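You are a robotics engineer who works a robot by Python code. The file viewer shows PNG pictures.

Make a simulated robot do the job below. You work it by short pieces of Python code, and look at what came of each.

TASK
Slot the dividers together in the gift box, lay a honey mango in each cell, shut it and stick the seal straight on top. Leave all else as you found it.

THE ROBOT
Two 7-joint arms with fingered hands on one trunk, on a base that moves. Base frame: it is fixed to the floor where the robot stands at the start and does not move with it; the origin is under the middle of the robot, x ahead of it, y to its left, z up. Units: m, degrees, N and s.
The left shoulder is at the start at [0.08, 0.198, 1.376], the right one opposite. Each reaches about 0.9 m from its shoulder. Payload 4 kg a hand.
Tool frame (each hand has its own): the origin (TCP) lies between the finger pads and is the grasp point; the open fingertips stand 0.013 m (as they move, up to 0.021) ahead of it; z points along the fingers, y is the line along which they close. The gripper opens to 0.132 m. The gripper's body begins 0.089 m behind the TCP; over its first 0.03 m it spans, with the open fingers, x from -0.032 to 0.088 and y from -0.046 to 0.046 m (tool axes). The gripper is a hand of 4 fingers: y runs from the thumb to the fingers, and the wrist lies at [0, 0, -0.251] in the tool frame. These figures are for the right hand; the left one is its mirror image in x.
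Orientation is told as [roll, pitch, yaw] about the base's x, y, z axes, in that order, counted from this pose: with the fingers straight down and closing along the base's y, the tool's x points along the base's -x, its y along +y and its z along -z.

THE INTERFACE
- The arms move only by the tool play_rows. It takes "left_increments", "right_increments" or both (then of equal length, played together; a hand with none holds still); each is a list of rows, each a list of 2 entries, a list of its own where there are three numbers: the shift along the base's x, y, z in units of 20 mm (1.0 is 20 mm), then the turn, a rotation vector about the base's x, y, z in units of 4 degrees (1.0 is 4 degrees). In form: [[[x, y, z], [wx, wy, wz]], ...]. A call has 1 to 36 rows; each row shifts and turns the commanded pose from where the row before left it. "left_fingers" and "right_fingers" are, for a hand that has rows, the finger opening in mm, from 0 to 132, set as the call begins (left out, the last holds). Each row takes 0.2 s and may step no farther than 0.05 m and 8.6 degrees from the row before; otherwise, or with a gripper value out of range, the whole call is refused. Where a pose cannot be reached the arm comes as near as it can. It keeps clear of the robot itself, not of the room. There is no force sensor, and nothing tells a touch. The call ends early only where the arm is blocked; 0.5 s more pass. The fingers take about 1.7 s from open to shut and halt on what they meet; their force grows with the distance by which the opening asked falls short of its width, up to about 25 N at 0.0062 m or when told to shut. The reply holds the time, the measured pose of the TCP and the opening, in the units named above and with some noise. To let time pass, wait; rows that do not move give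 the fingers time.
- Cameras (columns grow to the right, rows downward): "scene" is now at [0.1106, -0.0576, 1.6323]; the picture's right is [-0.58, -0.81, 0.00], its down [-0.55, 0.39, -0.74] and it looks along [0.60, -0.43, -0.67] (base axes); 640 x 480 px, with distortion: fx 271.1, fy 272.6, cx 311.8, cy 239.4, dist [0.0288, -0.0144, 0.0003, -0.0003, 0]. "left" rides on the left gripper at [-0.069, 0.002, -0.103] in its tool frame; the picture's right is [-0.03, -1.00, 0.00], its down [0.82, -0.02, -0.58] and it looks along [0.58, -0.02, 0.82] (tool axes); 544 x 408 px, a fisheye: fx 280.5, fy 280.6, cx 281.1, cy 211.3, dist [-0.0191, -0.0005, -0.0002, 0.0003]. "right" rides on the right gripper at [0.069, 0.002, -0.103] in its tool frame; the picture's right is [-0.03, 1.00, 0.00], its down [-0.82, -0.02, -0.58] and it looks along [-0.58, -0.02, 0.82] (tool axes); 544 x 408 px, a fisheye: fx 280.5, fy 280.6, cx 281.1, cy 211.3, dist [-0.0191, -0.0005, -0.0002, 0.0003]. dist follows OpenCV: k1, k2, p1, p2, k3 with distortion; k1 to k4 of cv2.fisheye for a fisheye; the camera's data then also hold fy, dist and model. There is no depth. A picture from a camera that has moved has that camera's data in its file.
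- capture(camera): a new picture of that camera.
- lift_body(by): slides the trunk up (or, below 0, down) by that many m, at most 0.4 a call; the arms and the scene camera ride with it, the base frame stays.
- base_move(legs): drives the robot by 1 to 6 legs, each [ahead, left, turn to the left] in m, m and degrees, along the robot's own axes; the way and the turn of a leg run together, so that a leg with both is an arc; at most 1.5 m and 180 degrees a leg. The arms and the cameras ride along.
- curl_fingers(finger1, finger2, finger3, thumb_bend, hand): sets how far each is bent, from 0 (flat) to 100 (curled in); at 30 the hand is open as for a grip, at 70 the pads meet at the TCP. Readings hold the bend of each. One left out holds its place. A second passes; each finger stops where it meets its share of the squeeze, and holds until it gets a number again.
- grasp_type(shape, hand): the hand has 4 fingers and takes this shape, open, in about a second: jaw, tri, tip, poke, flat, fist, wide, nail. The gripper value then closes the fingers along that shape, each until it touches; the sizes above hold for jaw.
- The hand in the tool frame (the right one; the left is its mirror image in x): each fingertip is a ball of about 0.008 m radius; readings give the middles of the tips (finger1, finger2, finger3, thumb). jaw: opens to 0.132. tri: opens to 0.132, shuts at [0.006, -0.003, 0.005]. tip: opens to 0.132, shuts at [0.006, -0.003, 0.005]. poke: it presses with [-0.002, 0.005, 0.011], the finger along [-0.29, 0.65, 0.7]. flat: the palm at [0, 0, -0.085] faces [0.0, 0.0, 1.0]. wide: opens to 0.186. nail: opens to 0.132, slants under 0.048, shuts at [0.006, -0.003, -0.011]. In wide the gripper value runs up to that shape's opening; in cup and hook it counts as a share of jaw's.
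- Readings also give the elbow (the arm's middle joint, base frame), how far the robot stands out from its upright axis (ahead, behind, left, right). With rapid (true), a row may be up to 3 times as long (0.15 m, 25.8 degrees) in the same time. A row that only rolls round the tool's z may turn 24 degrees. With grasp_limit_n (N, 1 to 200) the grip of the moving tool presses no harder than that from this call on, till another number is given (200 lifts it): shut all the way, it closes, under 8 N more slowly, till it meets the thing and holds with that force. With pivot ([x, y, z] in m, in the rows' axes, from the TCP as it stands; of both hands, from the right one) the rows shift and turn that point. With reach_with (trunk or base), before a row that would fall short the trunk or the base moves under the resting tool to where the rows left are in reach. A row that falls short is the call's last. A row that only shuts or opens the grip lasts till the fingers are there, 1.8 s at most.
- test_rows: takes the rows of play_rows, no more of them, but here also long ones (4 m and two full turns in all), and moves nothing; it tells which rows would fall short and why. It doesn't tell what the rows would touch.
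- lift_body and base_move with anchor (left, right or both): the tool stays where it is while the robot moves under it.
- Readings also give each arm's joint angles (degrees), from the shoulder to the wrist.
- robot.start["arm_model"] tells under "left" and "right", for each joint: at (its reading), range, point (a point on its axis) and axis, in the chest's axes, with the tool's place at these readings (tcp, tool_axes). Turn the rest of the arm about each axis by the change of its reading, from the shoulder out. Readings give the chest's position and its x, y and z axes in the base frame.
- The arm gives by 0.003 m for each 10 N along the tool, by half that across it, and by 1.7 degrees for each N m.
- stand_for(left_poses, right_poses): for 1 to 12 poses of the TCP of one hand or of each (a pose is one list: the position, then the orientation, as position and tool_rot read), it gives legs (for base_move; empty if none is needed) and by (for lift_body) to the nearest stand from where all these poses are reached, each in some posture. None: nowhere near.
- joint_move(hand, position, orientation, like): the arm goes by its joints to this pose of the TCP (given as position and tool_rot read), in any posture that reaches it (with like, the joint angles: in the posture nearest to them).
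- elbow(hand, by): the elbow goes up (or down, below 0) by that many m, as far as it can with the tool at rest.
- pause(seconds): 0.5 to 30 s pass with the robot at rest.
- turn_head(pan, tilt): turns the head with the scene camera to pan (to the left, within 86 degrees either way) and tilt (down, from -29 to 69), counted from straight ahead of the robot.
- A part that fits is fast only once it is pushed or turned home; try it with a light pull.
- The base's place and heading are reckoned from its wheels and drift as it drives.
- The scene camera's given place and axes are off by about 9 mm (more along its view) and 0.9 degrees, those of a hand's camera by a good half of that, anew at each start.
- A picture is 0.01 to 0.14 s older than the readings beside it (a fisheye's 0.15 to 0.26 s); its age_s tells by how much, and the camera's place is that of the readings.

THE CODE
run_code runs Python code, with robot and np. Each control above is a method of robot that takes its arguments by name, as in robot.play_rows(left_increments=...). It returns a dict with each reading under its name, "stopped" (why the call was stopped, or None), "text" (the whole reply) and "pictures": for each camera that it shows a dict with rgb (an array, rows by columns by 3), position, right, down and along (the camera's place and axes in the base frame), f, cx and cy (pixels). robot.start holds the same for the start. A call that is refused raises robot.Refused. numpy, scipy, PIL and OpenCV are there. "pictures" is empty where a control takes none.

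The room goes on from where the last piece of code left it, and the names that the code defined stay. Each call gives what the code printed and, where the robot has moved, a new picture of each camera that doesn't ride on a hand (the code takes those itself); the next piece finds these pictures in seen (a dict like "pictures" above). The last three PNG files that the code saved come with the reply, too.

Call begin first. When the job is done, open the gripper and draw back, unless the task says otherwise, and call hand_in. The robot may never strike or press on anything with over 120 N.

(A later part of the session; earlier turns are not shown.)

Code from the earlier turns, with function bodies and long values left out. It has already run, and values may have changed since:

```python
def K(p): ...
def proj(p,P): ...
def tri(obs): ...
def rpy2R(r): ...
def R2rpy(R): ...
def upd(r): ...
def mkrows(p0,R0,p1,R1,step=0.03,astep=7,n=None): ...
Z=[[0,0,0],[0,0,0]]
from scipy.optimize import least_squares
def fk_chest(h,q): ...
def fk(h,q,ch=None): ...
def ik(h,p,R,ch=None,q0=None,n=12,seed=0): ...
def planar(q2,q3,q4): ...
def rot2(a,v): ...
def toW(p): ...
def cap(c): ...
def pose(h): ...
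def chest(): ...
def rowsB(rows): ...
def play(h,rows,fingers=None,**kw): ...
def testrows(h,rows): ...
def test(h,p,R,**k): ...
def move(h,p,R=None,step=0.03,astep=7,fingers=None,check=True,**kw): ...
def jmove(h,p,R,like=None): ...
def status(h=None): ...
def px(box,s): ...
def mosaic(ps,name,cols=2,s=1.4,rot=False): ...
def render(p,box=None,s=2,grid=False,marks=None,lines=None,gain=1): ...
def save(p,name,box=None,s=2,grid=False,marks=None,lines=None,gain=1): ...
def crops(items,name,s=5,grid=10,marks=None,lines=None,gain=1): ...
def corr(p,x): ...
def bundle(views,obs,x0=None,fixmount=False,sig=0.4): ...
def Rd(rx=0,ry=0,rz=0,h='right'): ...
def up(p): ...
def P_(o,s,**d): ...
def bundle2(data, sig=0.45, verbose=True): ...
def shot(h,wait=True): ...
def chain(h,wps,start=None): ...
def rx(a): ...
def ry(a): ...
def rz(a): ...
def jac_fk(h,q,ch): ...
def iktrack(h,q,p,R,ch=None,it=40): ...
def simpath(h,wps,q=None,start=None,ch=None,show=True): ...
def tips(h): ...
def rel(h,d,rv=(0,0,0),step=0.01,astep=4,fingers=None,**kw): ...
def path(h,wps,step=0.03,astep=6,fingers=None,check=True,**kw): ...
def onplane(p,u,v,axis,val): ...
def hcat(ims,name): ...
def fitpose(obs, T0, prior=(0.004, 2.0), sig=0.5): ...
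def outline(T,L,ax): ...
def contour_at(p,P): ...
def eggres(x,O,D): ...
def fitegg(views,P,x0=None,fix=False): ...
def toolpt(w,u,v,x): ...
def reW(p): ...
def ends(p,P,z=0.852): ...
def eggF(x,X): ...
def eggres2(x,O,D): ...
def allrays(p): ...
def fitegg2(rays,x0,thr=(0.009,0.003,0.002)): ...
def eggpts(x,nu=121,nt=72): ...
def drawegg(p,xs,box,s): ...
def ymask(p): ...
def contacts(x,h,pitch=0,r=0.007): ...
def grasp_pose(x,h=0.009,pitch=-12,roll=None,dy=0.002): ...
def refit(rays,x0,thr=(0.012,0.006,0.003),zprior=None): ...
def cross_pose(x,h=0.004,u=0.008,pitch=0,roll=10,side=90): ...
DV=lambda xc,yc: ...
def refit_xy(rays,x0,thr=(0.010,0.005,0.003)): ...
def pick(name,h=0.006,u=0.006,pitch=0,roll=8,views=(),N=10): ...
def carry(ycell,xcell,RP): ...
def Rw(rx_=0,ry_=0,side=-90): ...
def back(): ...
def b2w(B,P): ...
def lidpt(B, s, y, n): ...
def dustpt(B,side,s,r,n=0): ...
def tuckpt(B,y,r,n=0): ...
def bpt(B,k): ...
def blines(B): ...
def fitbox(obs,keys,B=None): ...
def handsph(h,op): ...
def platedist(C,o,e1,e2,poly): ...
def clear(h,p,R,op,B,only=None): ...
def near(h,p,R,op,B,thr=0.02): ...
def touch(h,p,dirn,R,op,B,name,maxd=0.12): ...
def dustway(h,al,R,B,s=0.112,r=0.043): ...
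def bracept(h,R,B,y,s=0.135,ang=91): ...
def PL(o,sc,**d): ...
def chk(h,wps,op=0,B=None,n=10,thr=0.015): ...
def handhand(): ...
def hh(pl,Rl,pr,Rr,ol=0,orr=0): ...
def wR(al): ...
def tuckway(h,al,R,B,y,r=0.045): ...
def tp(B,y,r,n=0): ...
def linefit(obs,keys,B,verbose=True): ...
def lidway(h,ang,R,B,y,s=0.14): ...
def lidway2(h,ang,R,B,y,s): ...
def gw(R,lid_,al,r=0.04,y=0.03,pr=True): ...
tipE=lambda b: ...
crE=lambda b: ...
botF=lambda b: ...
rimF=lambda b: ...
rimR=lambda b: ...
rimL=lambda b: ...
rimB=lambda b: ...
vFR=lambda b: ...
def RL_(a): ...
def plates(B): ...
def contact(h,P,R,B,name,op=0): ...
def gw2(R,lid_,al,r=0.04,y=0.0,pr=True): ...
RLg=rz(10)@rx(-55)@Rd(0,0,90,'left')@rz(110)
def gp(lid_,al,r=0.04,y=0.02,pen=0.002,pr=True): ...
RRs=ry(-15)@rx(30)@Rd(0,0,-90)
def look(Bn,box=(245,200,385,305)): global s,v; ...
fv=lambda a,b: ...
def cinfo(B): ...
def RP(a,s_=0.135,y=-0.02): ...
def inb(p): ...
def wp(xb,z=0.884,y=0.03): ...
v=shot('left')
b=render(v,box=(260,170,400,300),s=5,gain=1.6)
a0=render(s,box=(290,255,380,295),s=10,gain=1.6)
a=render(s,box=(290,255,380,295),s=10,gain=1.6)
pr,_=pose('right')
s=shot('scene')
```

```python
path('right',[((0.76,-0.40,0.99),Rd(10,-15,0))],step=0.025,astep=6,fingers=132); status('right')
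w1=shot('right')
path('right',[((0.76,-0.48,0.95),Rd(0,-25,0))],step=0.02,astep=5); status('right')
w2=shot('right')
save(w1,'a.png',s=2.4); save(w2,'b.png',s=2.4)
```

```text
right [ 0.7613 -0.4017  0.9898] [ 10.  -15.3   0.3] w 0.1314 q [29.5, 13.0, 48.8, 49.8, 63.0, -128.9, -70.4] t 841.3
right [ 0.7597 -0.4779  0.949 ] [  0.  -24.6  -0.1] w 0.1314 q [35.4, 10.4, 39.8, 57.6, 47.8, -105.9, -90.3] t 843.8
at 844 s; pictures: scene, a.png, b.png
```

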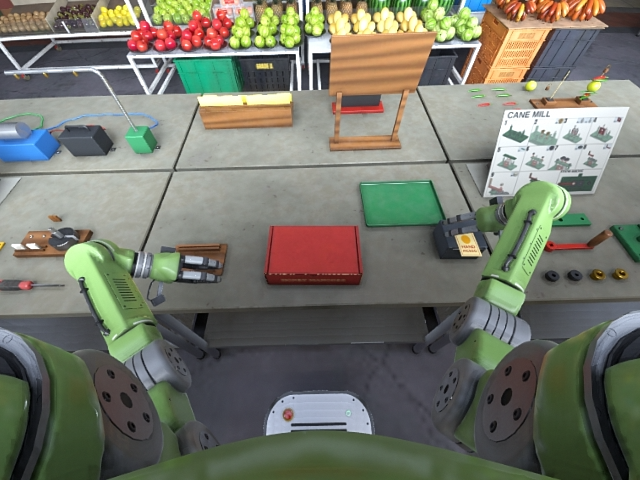

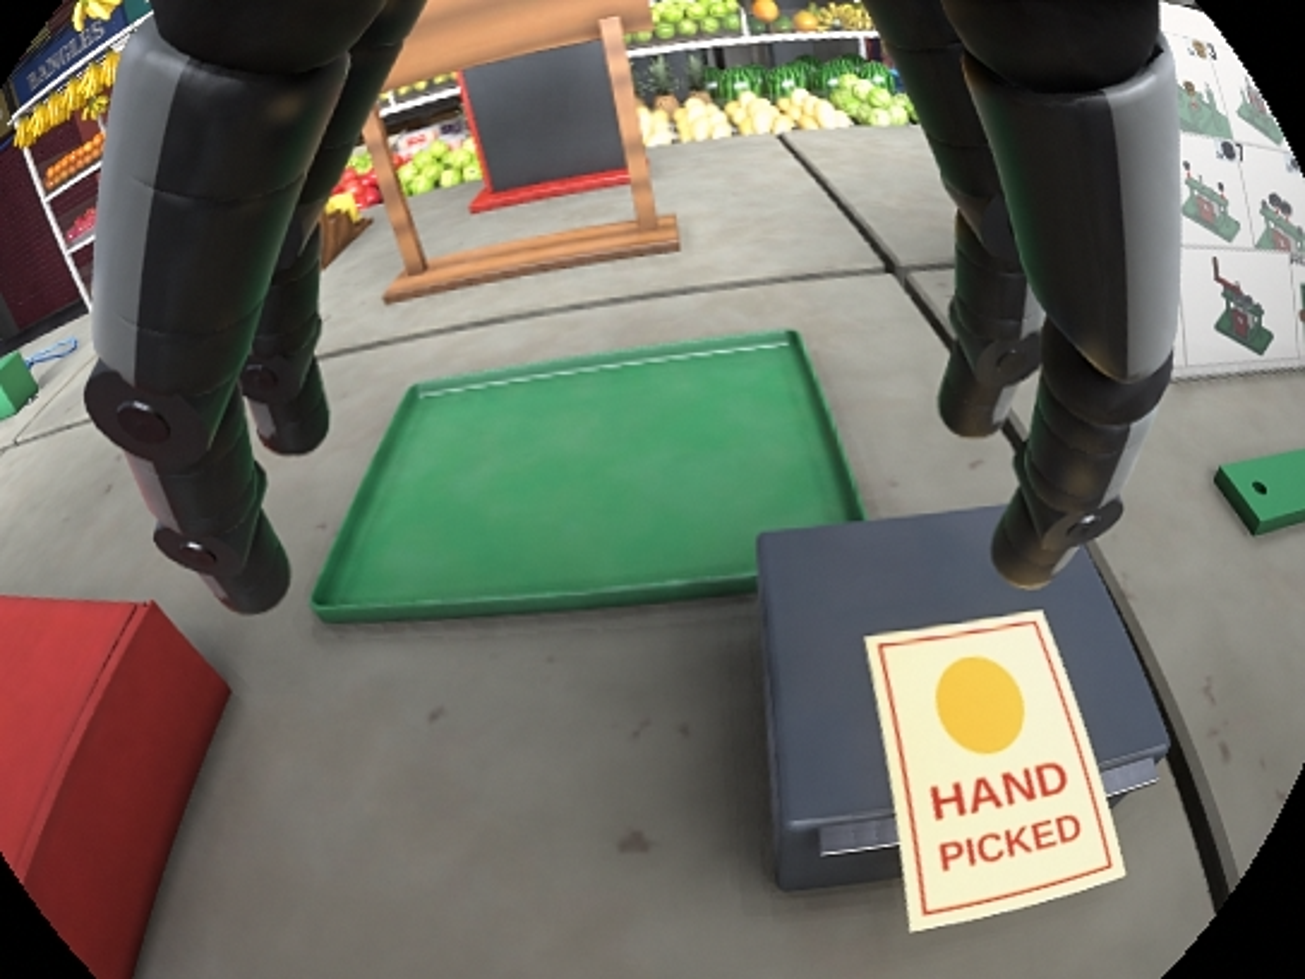

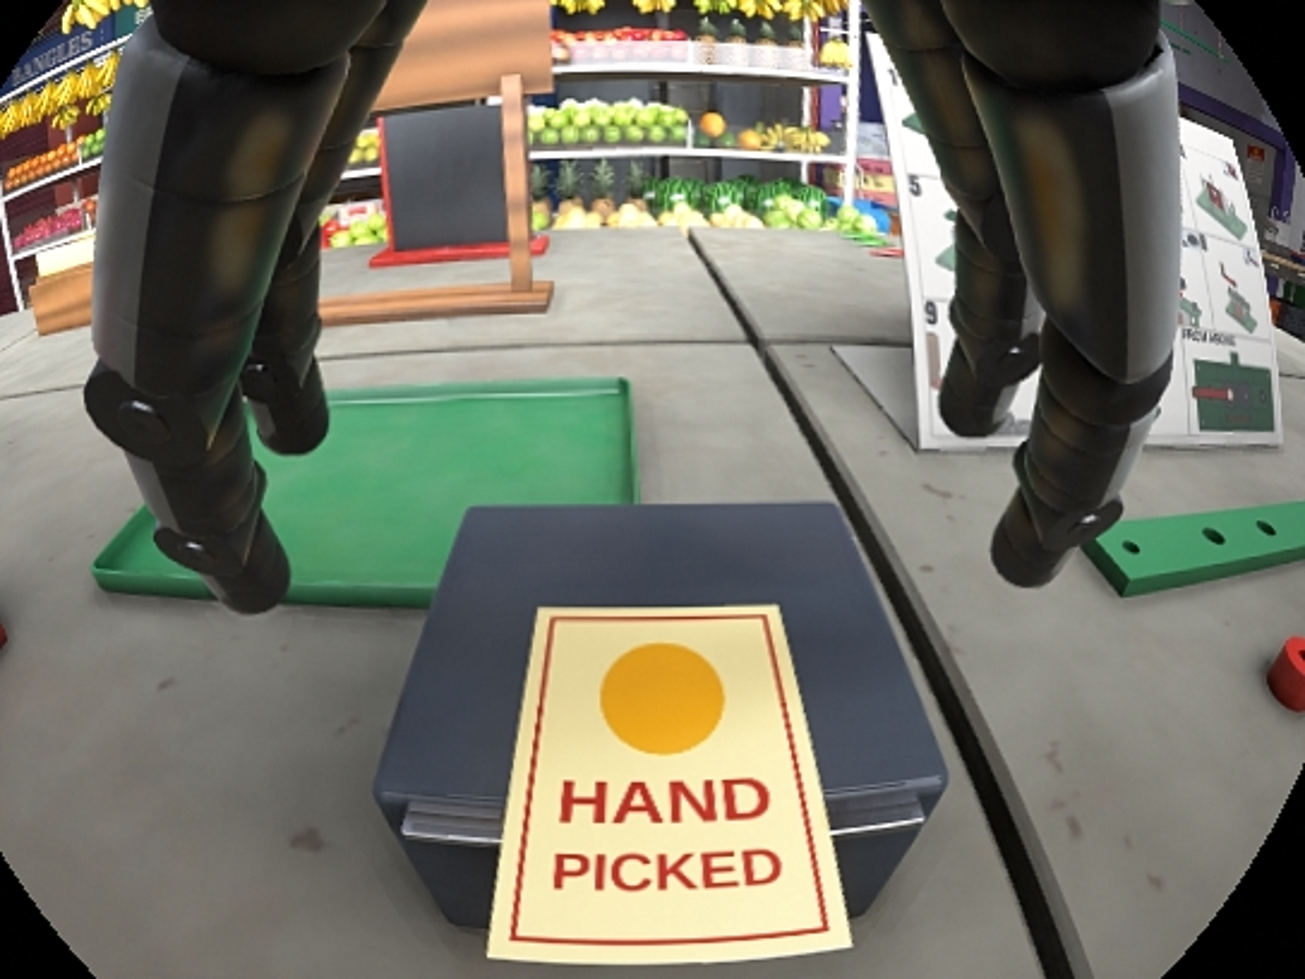

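```python
f=px((0,0),2.4)
pts=dict(farL=((865,637),(538,607)),farR=((1043,611),(779,605)),nearL=((911,932),(487,957)),nearR=((1126,875),(853,946)),
 barL=((821,853),(403,834)),barR=((1158,780),(924,821)),dFL=((782,826),(376,793)),dFR=((1168,748),(947,779)),dBL=((759,535),(468,507)),botFL=((782,890),(450,924)))
SE={}
for k,(a,b) in pts.items():
    r_=tri([(w1,*f(*a)),(w2,*f(*b))]); SE[k]=r_; print(k,r_)
```

```text
farL (array([ 0.7814, -0.4535,  0.8972]), array([0.0008, 0.0008]))
farR (array([ 0.7789, -0.5132,  0.897 ]), array([0.0009, 0.0009]))
nearL (array([ 0.6928, -0.4502,  0.8955]), array([0.0005, 0.0005]))
nearR (array([ 0.6912, -0.511 ,  0.8933]), array([0.0006, 0.0006]))
barL (array([ 0.7182, -0.4311,  0.8936]), array([0.0003, 0.0003]))
barR (array([ 0.7146, -0.5311,  0.8932]), array([0.0008, 0.0008]))
dFL (array([ 0.7283, -0.4225,  0.8914]), array([0.0008, 0.0008]))
dFR (array([ 0.723 , -0.5387,  0.8937]), array([0.0012, 0.0012]))
dBL (array([ 0.8309, -0.4272,  0.8955]), array([0.0009, 0.0009]))
botFL (array([ 0.7267, -0.4236,  0.8232]), array([0.0001, 0.0001]))
at 844 s; pictures: none, as the robot has not moved
```

```python
SY=-1.8
def Rs(pitch,yaw=SY,cam=-90): return rz(yaw)@ry(-90+pitch)@Rd(0,0,cam)
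print(Rs(0).round(2), chest()[0])
for cam in (-90,90):
    wps=[((0.68,-0.48,1.0),Rd(0,-30,cam/2)),((0.66,-0.48,0.96),Rs(35,cam=cam)),((0.66,-0.481,0.896),Rs(5,cam=cam)),((0.697,-0.481,0.896),Rs(5,cam=cam)),((0.70,-0.481,0.94),Rs(28,cam=cam))]
    print(cam,testrows('right',chain('right',wps))); simpath('right',wps)
```

```text
[[ 0.03  0.    1.  ]
 [ 1.    0.   -0.03]
 [-0.    1.   -0.  ]] [0.1848 0.0033 1.3638]
-90 every row is in reach
   [ 0.68 -0.48  1.  ] [  30.  -12.   53.   78.   29. -110.  -42.] err 0.0000 marg 42
   [ 0.66 -0.48  0.96] [ 55. -22.  44.  81.  68. -83. -32.] err 0.0000 marg 42
   [ 0.66  -0.481  0.896] [ 61.  -9.  18.  65. 113. -70. -86.] err 0.0000 marg 44
   [ 0.697 -0.481  0.896] [ 56.  -6.  18.  61. 113. -64. -90.] err 0.0000 marg 44
   [ 0.7   -0.481  0.94 ] [ 52. -17.  40.  74.  72. -70. -44.] err 0.0000 marg 49
90 right hand would fall short: row 5, 6, 7, 8, 9 (row 5: joint 7 at its end (1 is at the shoulder); short by 0.014 m and 20.0 degrees; another posture of the arm reaches the last pose; with reach_with the robot looks for a place from which the rows are in reach)
   [ 0.68 -0.48  1.  ] [  48.   13.   48.   49.   86. -140. -119.] err 0.0000 marg 24
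   [ 0.66 -0.48  0.96] [  55.    1.    1.  110.   69.  -90. -172.] err 0.1690 marg 0
   [ 0.66  -0.481  0.896] [  60.    2.  -13.   90.  107.  -63. -172.] err 0.4687 marg 0
   [ 0.697 -0.481  0.896] [  57.    7.  -12.   80.  113.  -64. -172.] err 0.5016 marg 0
   [ 0.7   -0.481  0.94 ] [  52.    5.   -5.  102.   71.  -76. -172.] err 0.2336 marg 0
at 844 s; pictures: scene
```

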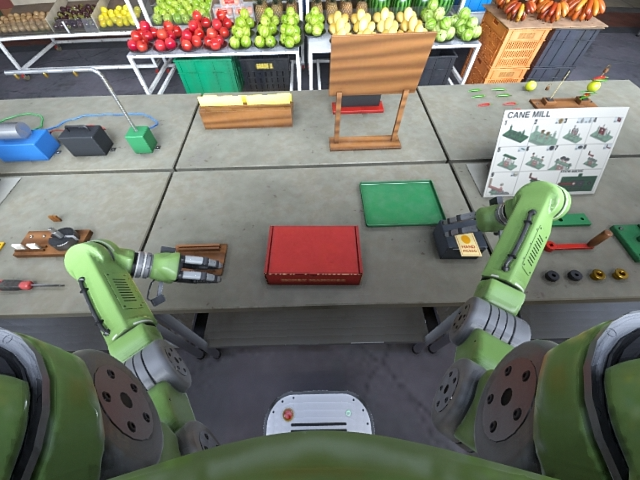

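```python
path('right',[((0.75,-0.48,0.99),Rd(0,-25,0))],step=0.02,fingers=30)
r=upd(robot.base_move(legs=[[-0.06,0,0]])); print(r['stopped'],chest()[0]); status('right')
wps=[((0.68,-0.48,0.99),Rd(0,-35,-45)),((0.66,-0.48,0.95),Rs(35)),((0.66,-0.481,0.897),Rs(5))]
path('right',wps,step=0.015,astep=5); status('right')
print(tips('right'))
w=shot('right'); s=shot('scene')
M=[SE[k][0] for k in SE]
save(w,'a.png',s=2.4,marks=M); save(s,'b.png',box=(400,180,520,280),s=8,marks=M)
```

```text
None [0.1192 0.004  1.3643]
right [ 0.6856 -0.4804  0.9925] [  0.1 -25.3  -0.2] w 0.0302 q [36.6, 8.3, 46.0, 59.4, 52.5, -113.9, -85.8] t 847.1
right [ 0.6627 -0.4832  0.8962] [ 85.    0.2 -91.4] w 0.028 q [52.7, -1.6, 15.1, 59.6, 113.3, -60.7, -91.0] t 853.7
[[ 0.67   -0.4655  0.9187]
 [ 0.6696 -0.5004  0.9172]
 [ 0.6656 -0.5013  0.8724]
 [ 0.6676 -0.465   0.8727]]
at 855 s; pictures: scene, a.png, b.png
```

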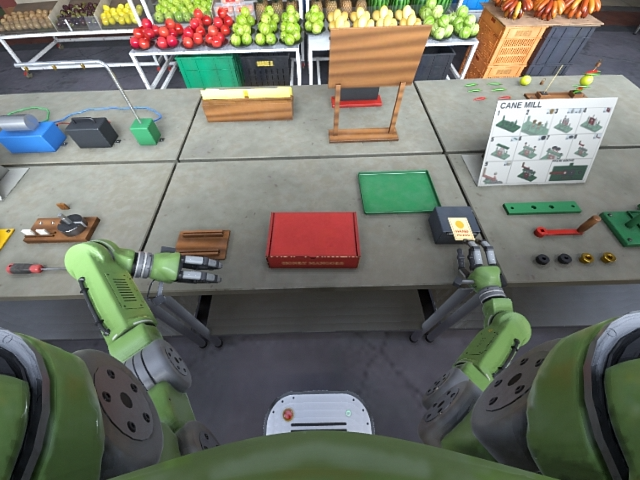

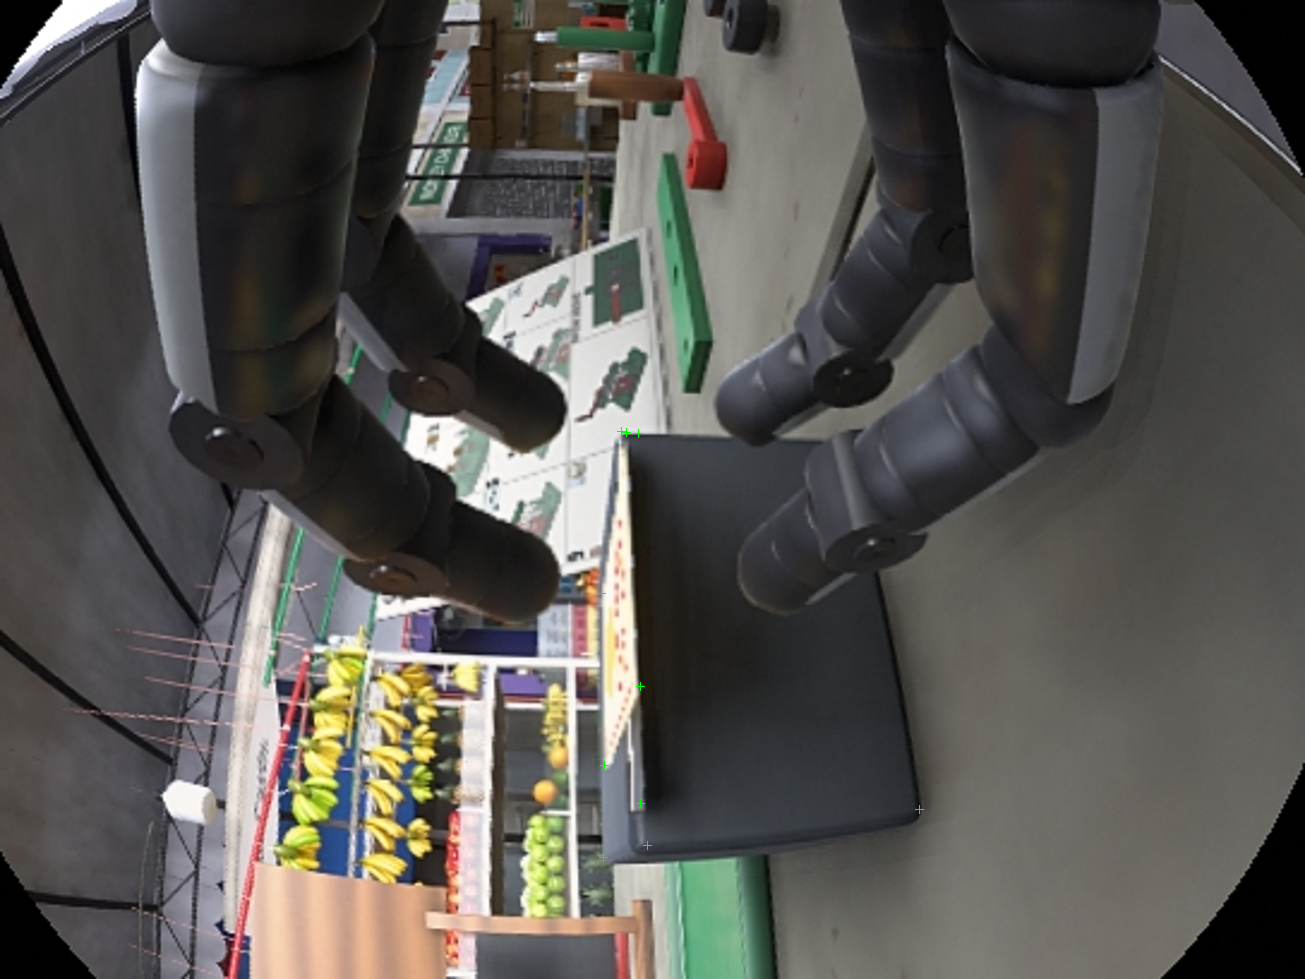

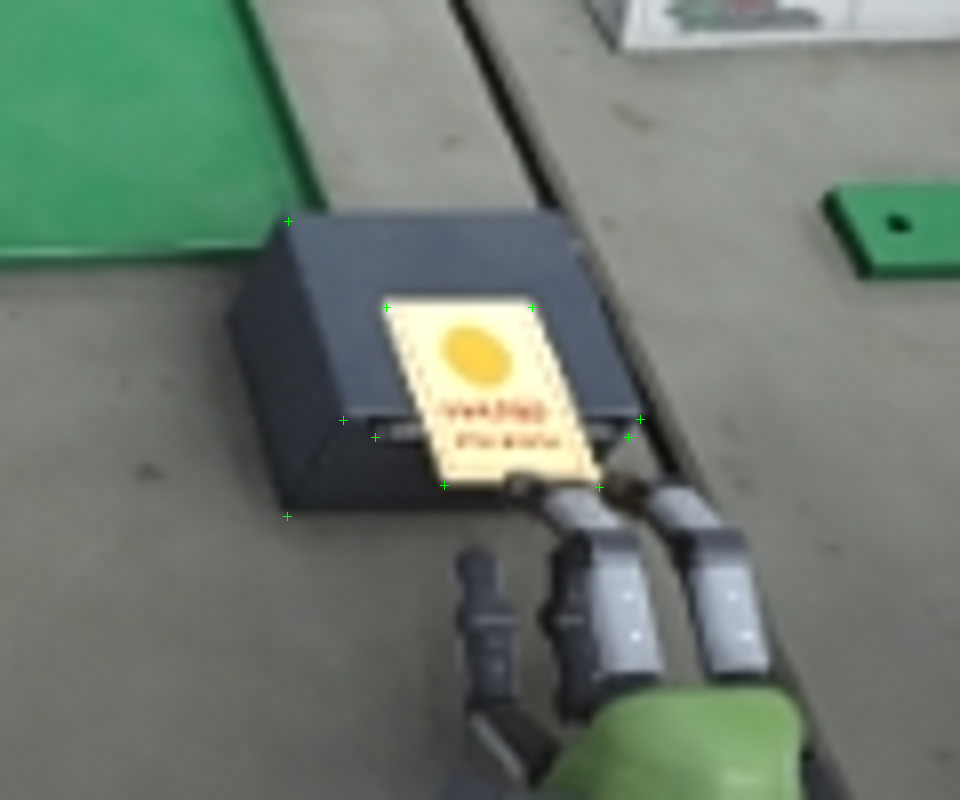

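```python
path('right',[((0.699,-0.4807,0.8968),Rs(5))],step=0.006,fingers=20); play('right',[Z]*2); status('right')
print(tips('right'))
w=shot('right'); s=shot('scene')
a=render(w,box=(150,120,400,380),s=3.6,marks=M,gain=1.4); b=render(s,box=(420,195,510,270),s=10,marks=M); hcat([a,b],'a.png')
```

```text
right [ 0.6986 -0.4776  0.8947] [ 84.8  -0.3 -92. ] w 0.0207 q [47.8, 2.5, 13.5, 56.6, 114.1, -54.7, -94.9] t 857.7
[[ 0.7055 -0.4596  0.912 ]
 [ 0.7049 -0.4962  0.9117]
 [ 0.7015 -0.4955  0.8768]
 [ 0.7026 -0.4595  0.8763]]
at 859 s; pictures: scene, a.png
```

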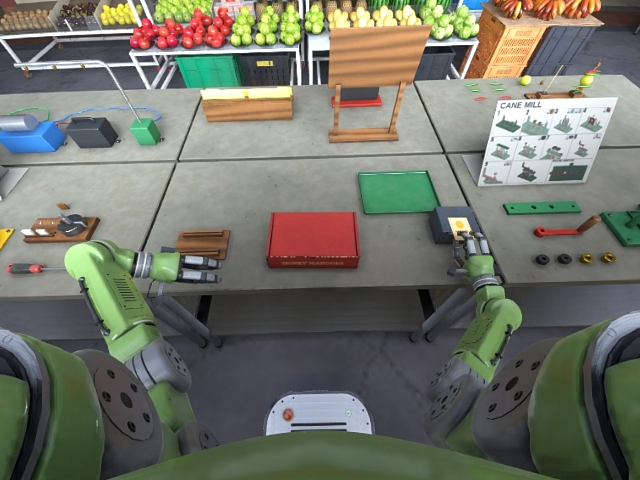

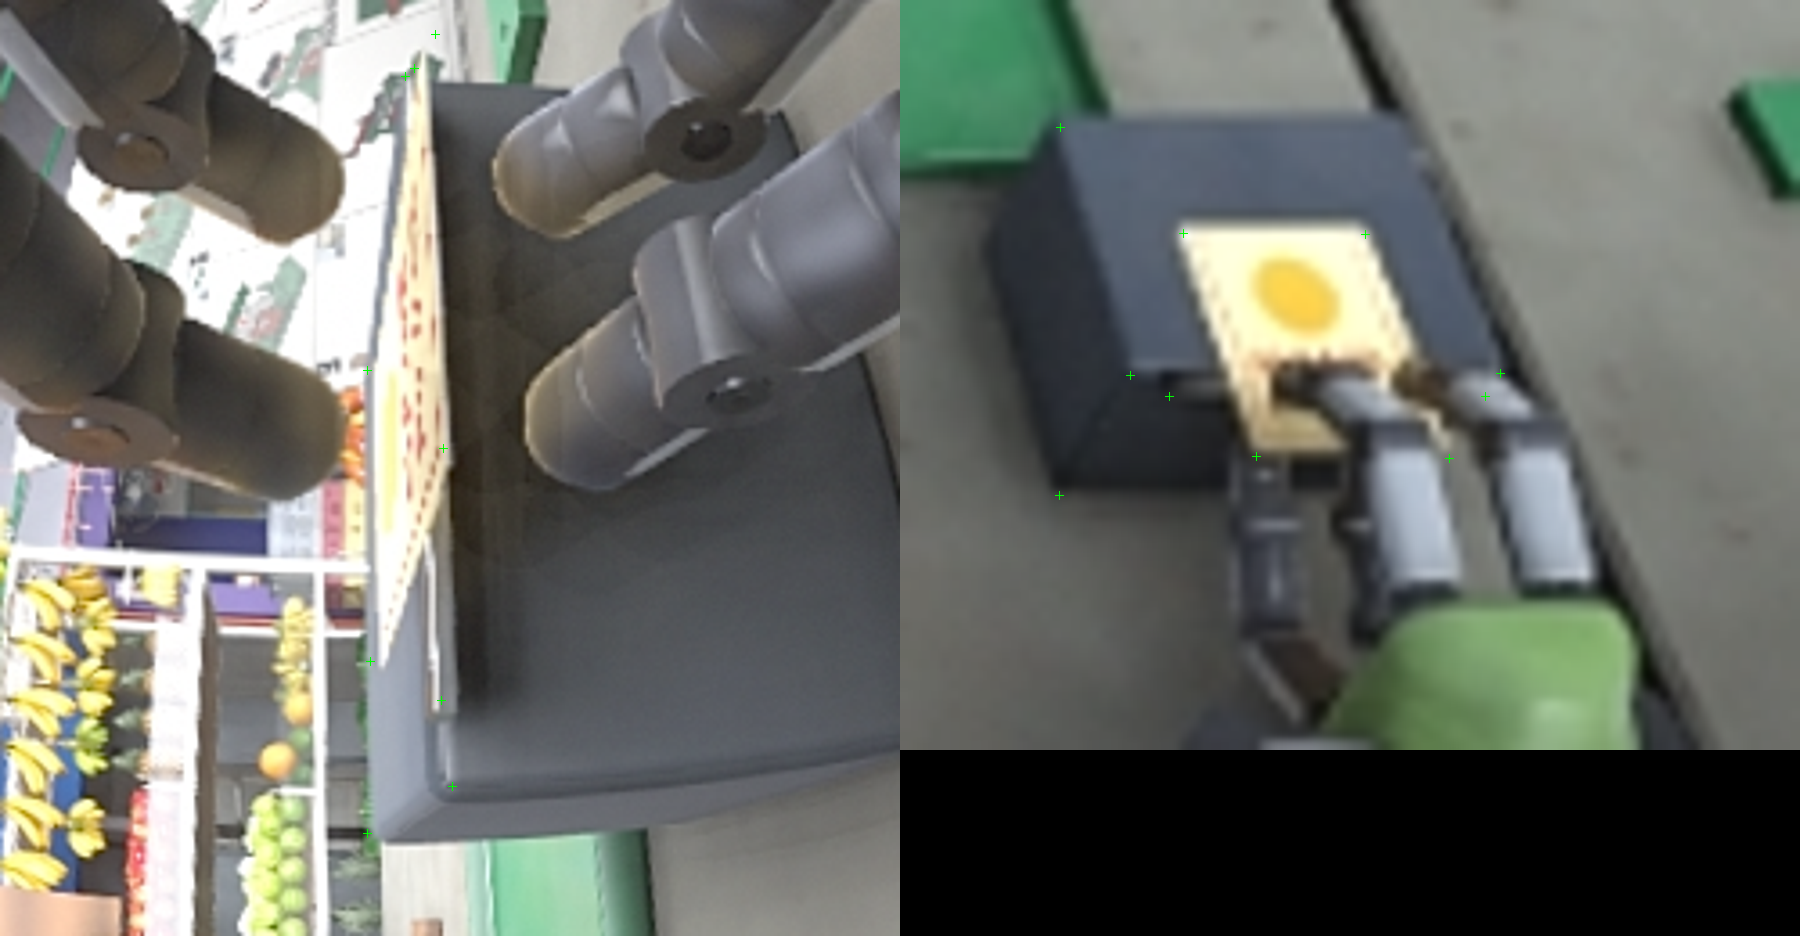

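```python
fq=px((150,120),3.6)
def fres(d): 
    return np.concatenate([proj(w,SE[k][0]+[d[0],d[1],0])[0][1:]-np.array(fq(*q))[1:] for k,q in (('nearL',(451,462)),('nearR',(423,52)),('farL',(382,668)),('barL',(440,714)))])
d=least_squares(fres,[0,0],x_scale=.001); print(d.x,d.fun)
tgt=np.array([0.6985+d.x[0],-0.4807+d.x[1],0.8952]); print(tgt)
for i in range(2):
    p,R=pose('right'); e=tgt-p; print(e)
    if np.linalg.norm(e)>0.001: rel('right',e,step=0.002)
status('right')
play('right',[Z],fingers=0,grasp_limit_n=12); play('right',[Z]*2); status('right'); print(tips('right'))
w=shot('right'); s=shot('scene')
a=render(w,box=(150,120,400,380),s=3.6,gain=1.4); b=render(s,box=(420,195,510,270),s=10); hcat([a,b],'a.png')
```

```text
[0.0021 0.0008] [ 0.9652 -0.537   0.1911 -0.8679]
[ 0.7006 -0.4799  0.8952]
[ 0.002  -0.0023  0.0005]
[ 0.0011  0.0006 -0.0006]
right [ 0.7012 -0.4805  0.896 ] [ 84.8  -0.3 -92. ] w 0.0207 q [47.8, 3.4, 13.2, 55.9, 114.2, -54.7, -95.0] t 860.1
right [ 0.7018 -0.4809  0.8968] [ 85.   -0.4 -92. ] w 0.0001 q [47.7, 3.4, 13.2, 55.9, 114.3, -54.6, -95.2] t 862.6
[[ 0.7078 -0.4633  0.9013]
 [ 0.7068 -0.4988  0.9014]
 [ 0.7054 -0.4989  0.8899]
 [ 0.7059 -0.4634  0.8904]]
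at 864 s; pictures: scene, a.png
```

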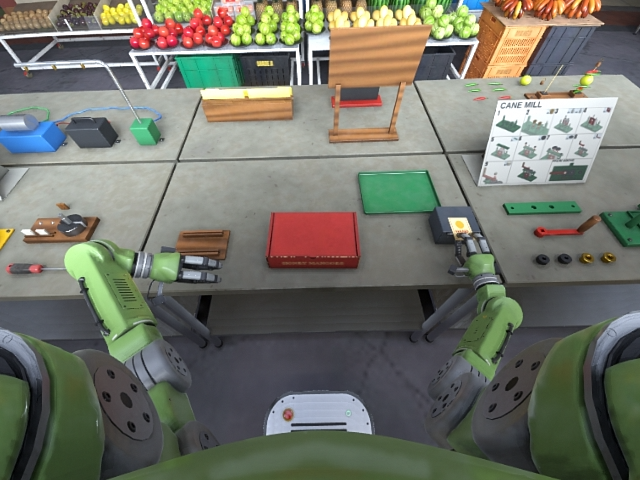

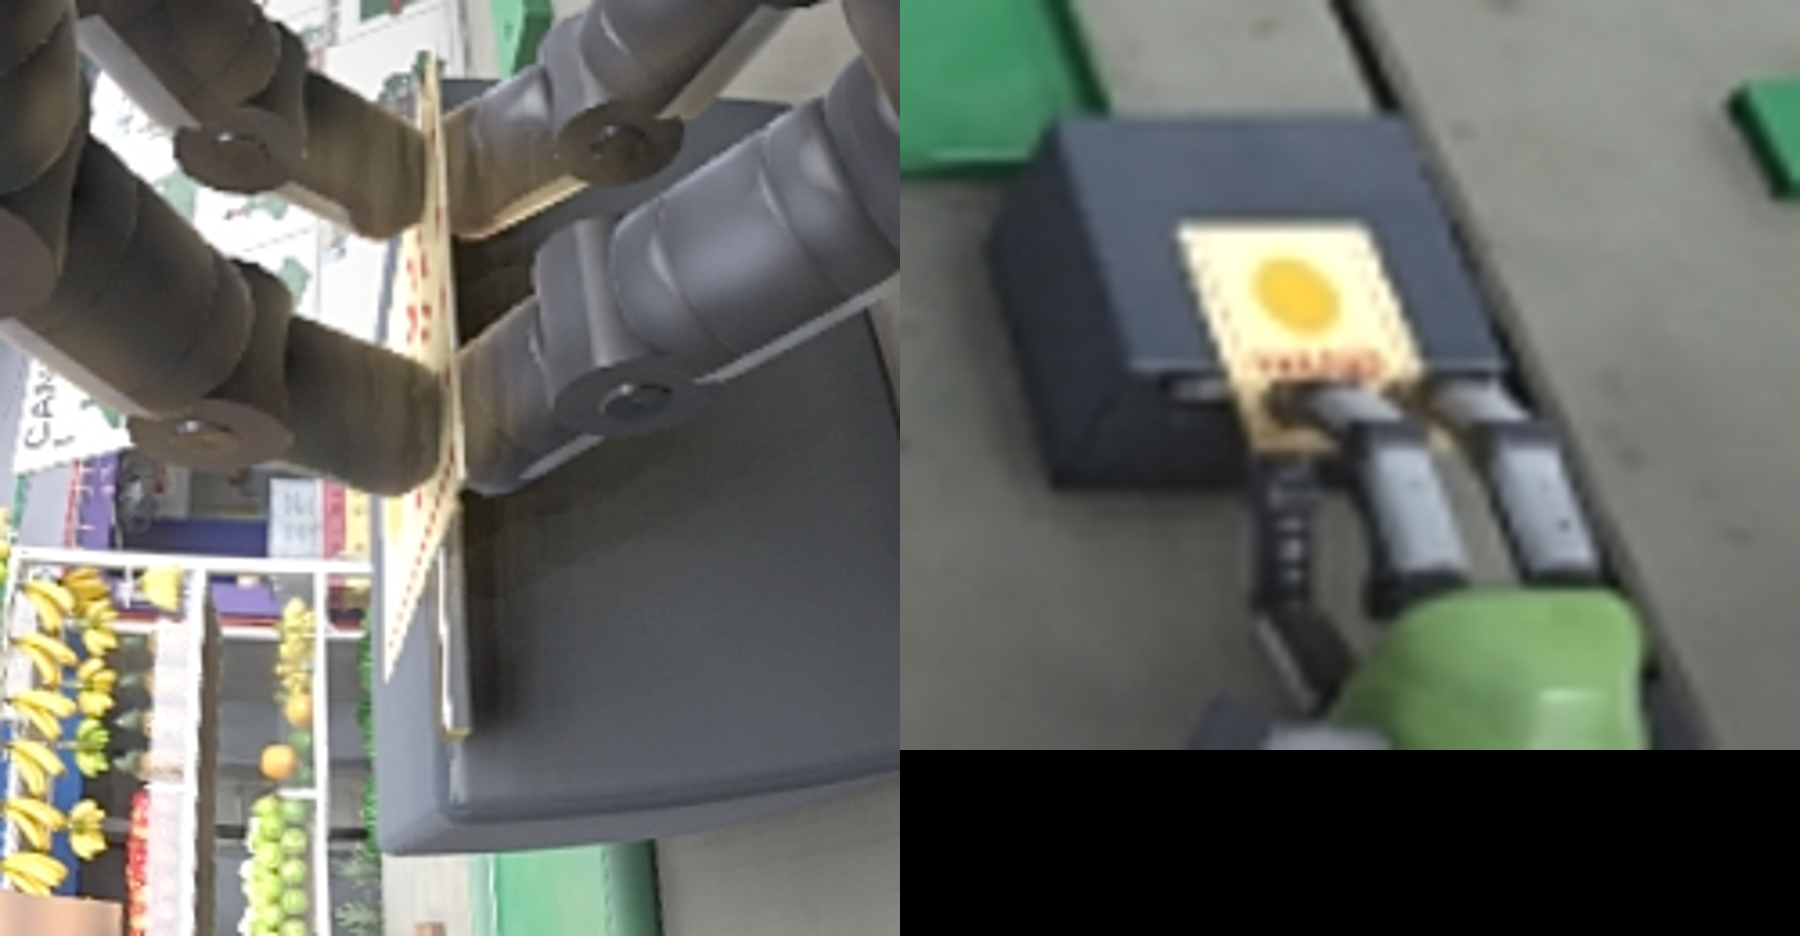

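```python
p0,_=pose('right')
path('right',[(p0+[0.002,0,0.008],Rs(12)),(p0+[0.003,0,0.018],Rs(17))],step=0.002,astep=2); status('right')
w=shot('right'); s=shot('scene')
a=render(w,box=(150,120,400,380),s=3.6,gain=1.4); b=render(s,box=(420,195,510,270),s=10); hcat([a,b],'a.png')
```

```text
right [ 0.7044 -0.4803  0.9152] [ 73.   -0.1 -92. ] w 0.0001 q [46.3, -4.8, 26.7, 62.4, 85.7, -52.7, -67.3] t 866.3
at 867 s; pictures: scene, a.png
```

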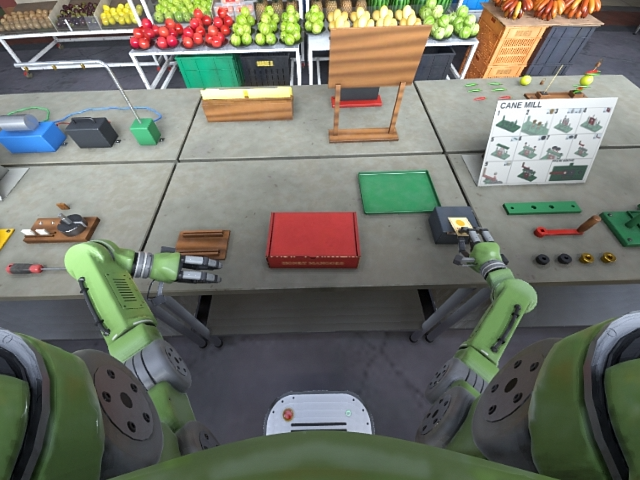

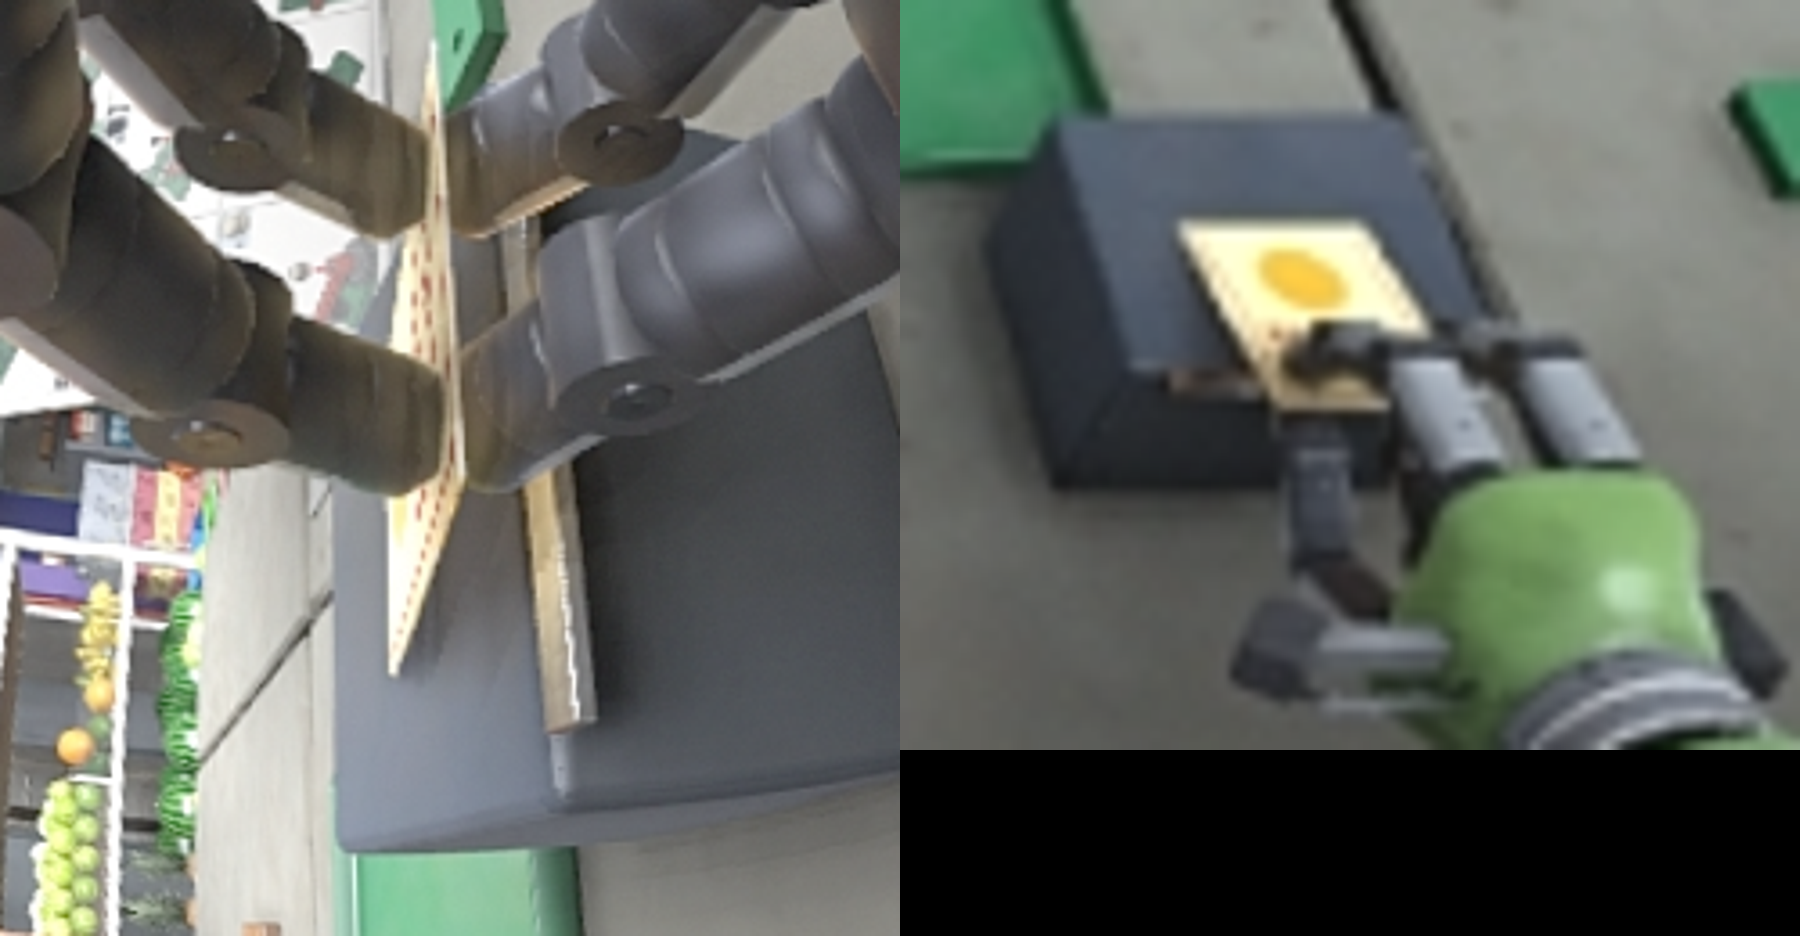

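```python
p0,_=pose('right')
path('right',[(p0+[0,0,0.02],Rs(20)),(p0+[-0.01,0,0.07],Rs(25))],step=0.005,astep=2); status('right')
w=shot('right'); s=shot('scene')
a=render(w,box=(150,120,400,380),s=3.6,gain=1.4); b=render(s,box=(420,185,510,270),s=10); hcat([a,b],'a.png')
```

```text
right [ 0.6955 -0.481   0.9837] [ 65.    0.2 -92.1] w 0.0001 q [46.2, -12.7, 42.2, 70.5, 68.5, -65.5, -38.9] t 870.8
at 872 s; pictures: scene, a.png
```

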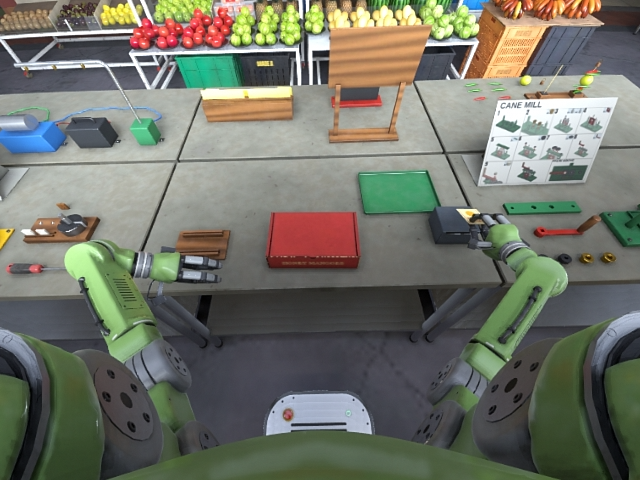

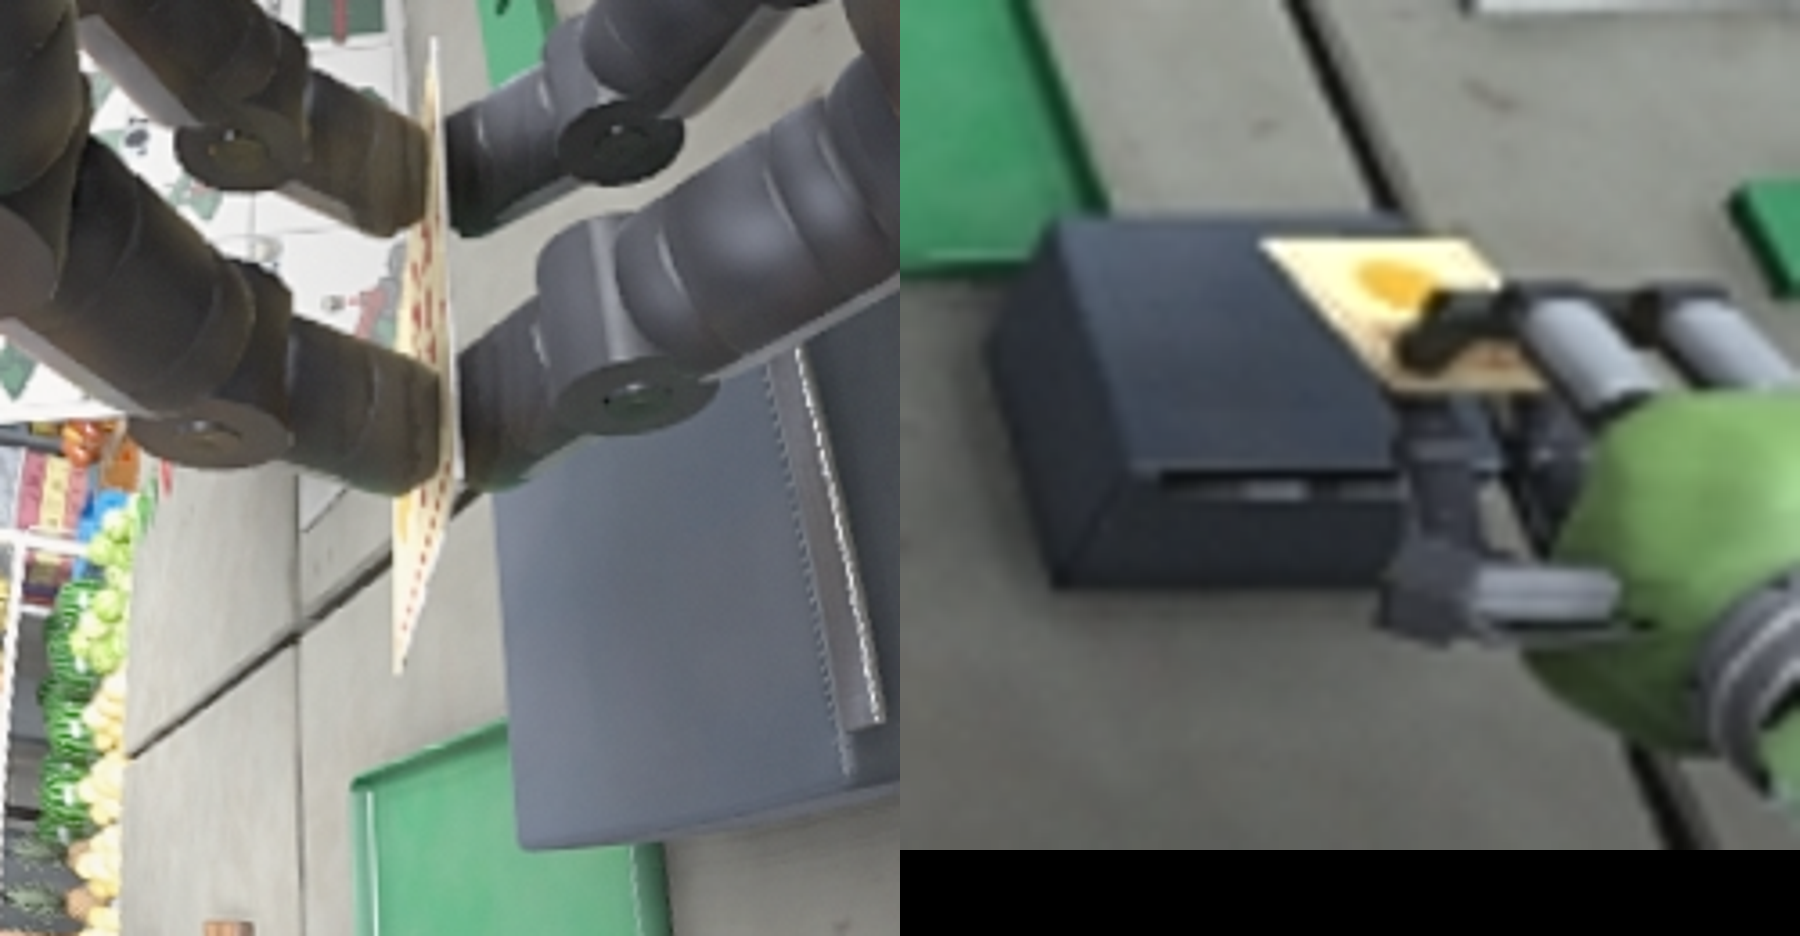

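```python
r=upd(robot.base_move(legs=[[0,0.18,0]])); print(r['stopped'],chest()[0]); status('right'); status('left')
RLp=rz(25)@rx(-40)@Rd(0,0,90,'left')@rz(90)
wr=[((0.705,-0.15,0.985),Rs(25)),((0.705,0.0,0.97),Rs(25)),((0.705,0.0,0.925),Rs(25))]
print(testrows('right',chain('right',wr))); simpath('right',wr)
wl=[((0.72,0.25,1.0),RLp),((0.78,0.06,0.98),RLp),((0.785,0.0,0.915),RLp)]
print(testrows('left',chain('left',wl))); simpath('left',wl)
print(hh(np.array([0.785,0,0.915]),RLp,np.array([0.705,0,0.925]),Rs(25),0,10))
S=handsph('left',0);C=S[:,:3]@RLp.T;o=np.argsort(C[:,2]-S[:,3])[:8]
for i in o: print((S[i,:3]*1000).round(),C[i].round(4),round(C[i,2]-S[i,3],4))
```

```text
None [0.1281 0.1843 1.3648]
right [ 0.6945 -0.304   0.9833] [ 65.2   0.2 -92.3] w 0.0001 q [46.2, -12.7, 42.2, 70.5, 68.5, -65.5, -38.9] t 874.0
left [0.5623 0.4389 0.9803] [ 53.2  16.5 177.8] w 0.0 q [40.1, -18.8, 74.5, 38.3, 120.7, -157.2, -56.8] t 874.0
every row is in reach
   [ 0.705 -0.15   0.985] [ 25. -30.  46.  85.  45. -50. -22.] err 0.0000 marg 36
   [0.705 0.    0.97 ] [ -5. -36.  46.  87.   0. -39.  21.] err 0.0000 marg 30
   [0.705 0.    0.925] [ -5. -32.  40.  83.  -4. -31.  22.] err 0.0000 marg 34
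every row is in reach
   [0.72 0.25 1.  ] [   3.   -5.   59.   55.   72. -110.  -25.] err 0.0000 marg 24
   [0.78 0.06 0.98] [-18.  22.  37.  40.  54. -85. -23.] err 0.0000 marg 38
   [0.785 0.    0.915] [-24.  37.  19.  31.  48. -67. -31.] err 0.0000 marg 29
-0.008819975336660457
[-18. -23.  -6.] [-0.0254  0.0119 -0.0102] -0.0192
[-18. -23.  -6.] [-0.0254  0.0119 -0.0102] -0.0192
[ 18. -23.  -6.] [ 0.0072  0.0271 -0.0102] -0.0192
[ 18. -23.  -6.] [ 0.0072  0.0271 -0.0102] -0.0192
[-18. -18.  -2.] [-0.0227  0.006  -0.0096] -0.0182
[ 18. -18.  -2.] [ 0.01    0.0212 -0.0096] -0.0182
[-18. -12.   1.] [-0.0199  0.0002 -0.0089] -0.0173
[ 18. -12.   1.] [ 0.0127  0.0154 -0.0089] -0.0173
at 874 s; pictures: scene
```

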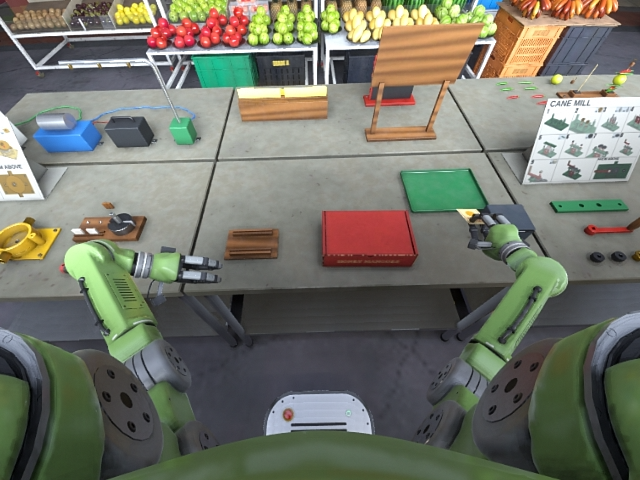

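```python
path('right',[((0.705,-0.15,0.985),Rs(25,-1.3)),((0.705,0.0,0.96),Rs(25,-1.3))],step=0.012); status('right')
RLp=rz(10)@rx(-40)@Rd(0,0,90,'left')
wl=[((0.68,0.30,1.02),RLp),((0.76,0.12,0.99),RLp)]
print(testrows('left',chain('left',wl)),hh(np.array(wl[1][0]),RLp,*pose('right'),0.13,0))
path('left',wl,step=0.02,astep=6,fingers=130); status('left')
v=shot('left'); s=shot('scene'); w=shot('right')
save(v,'a.png',s=2.6); save(s,'b.png',box=(305,190,435,290),s=8)
```

```text
right [ 0.7057 -0.0005  0.9599] [ 64.9   0.2 -90.9] w 0.0001 q [-4.7, -36.5, 47.4, 84.9, 0.7, -36.2, 18.9] t 880.2
every row is in reach 0.07780866360156942
left [0.76   0.1215 0.9896] [  0.  -39.8 -79.9] w 0.1301 q [-10.0, 18.4, 58.3, 17.1, 66.4, -95.6, 47.4] t 887.0
at 889 s; pictures: scene, a.png, b.png
```

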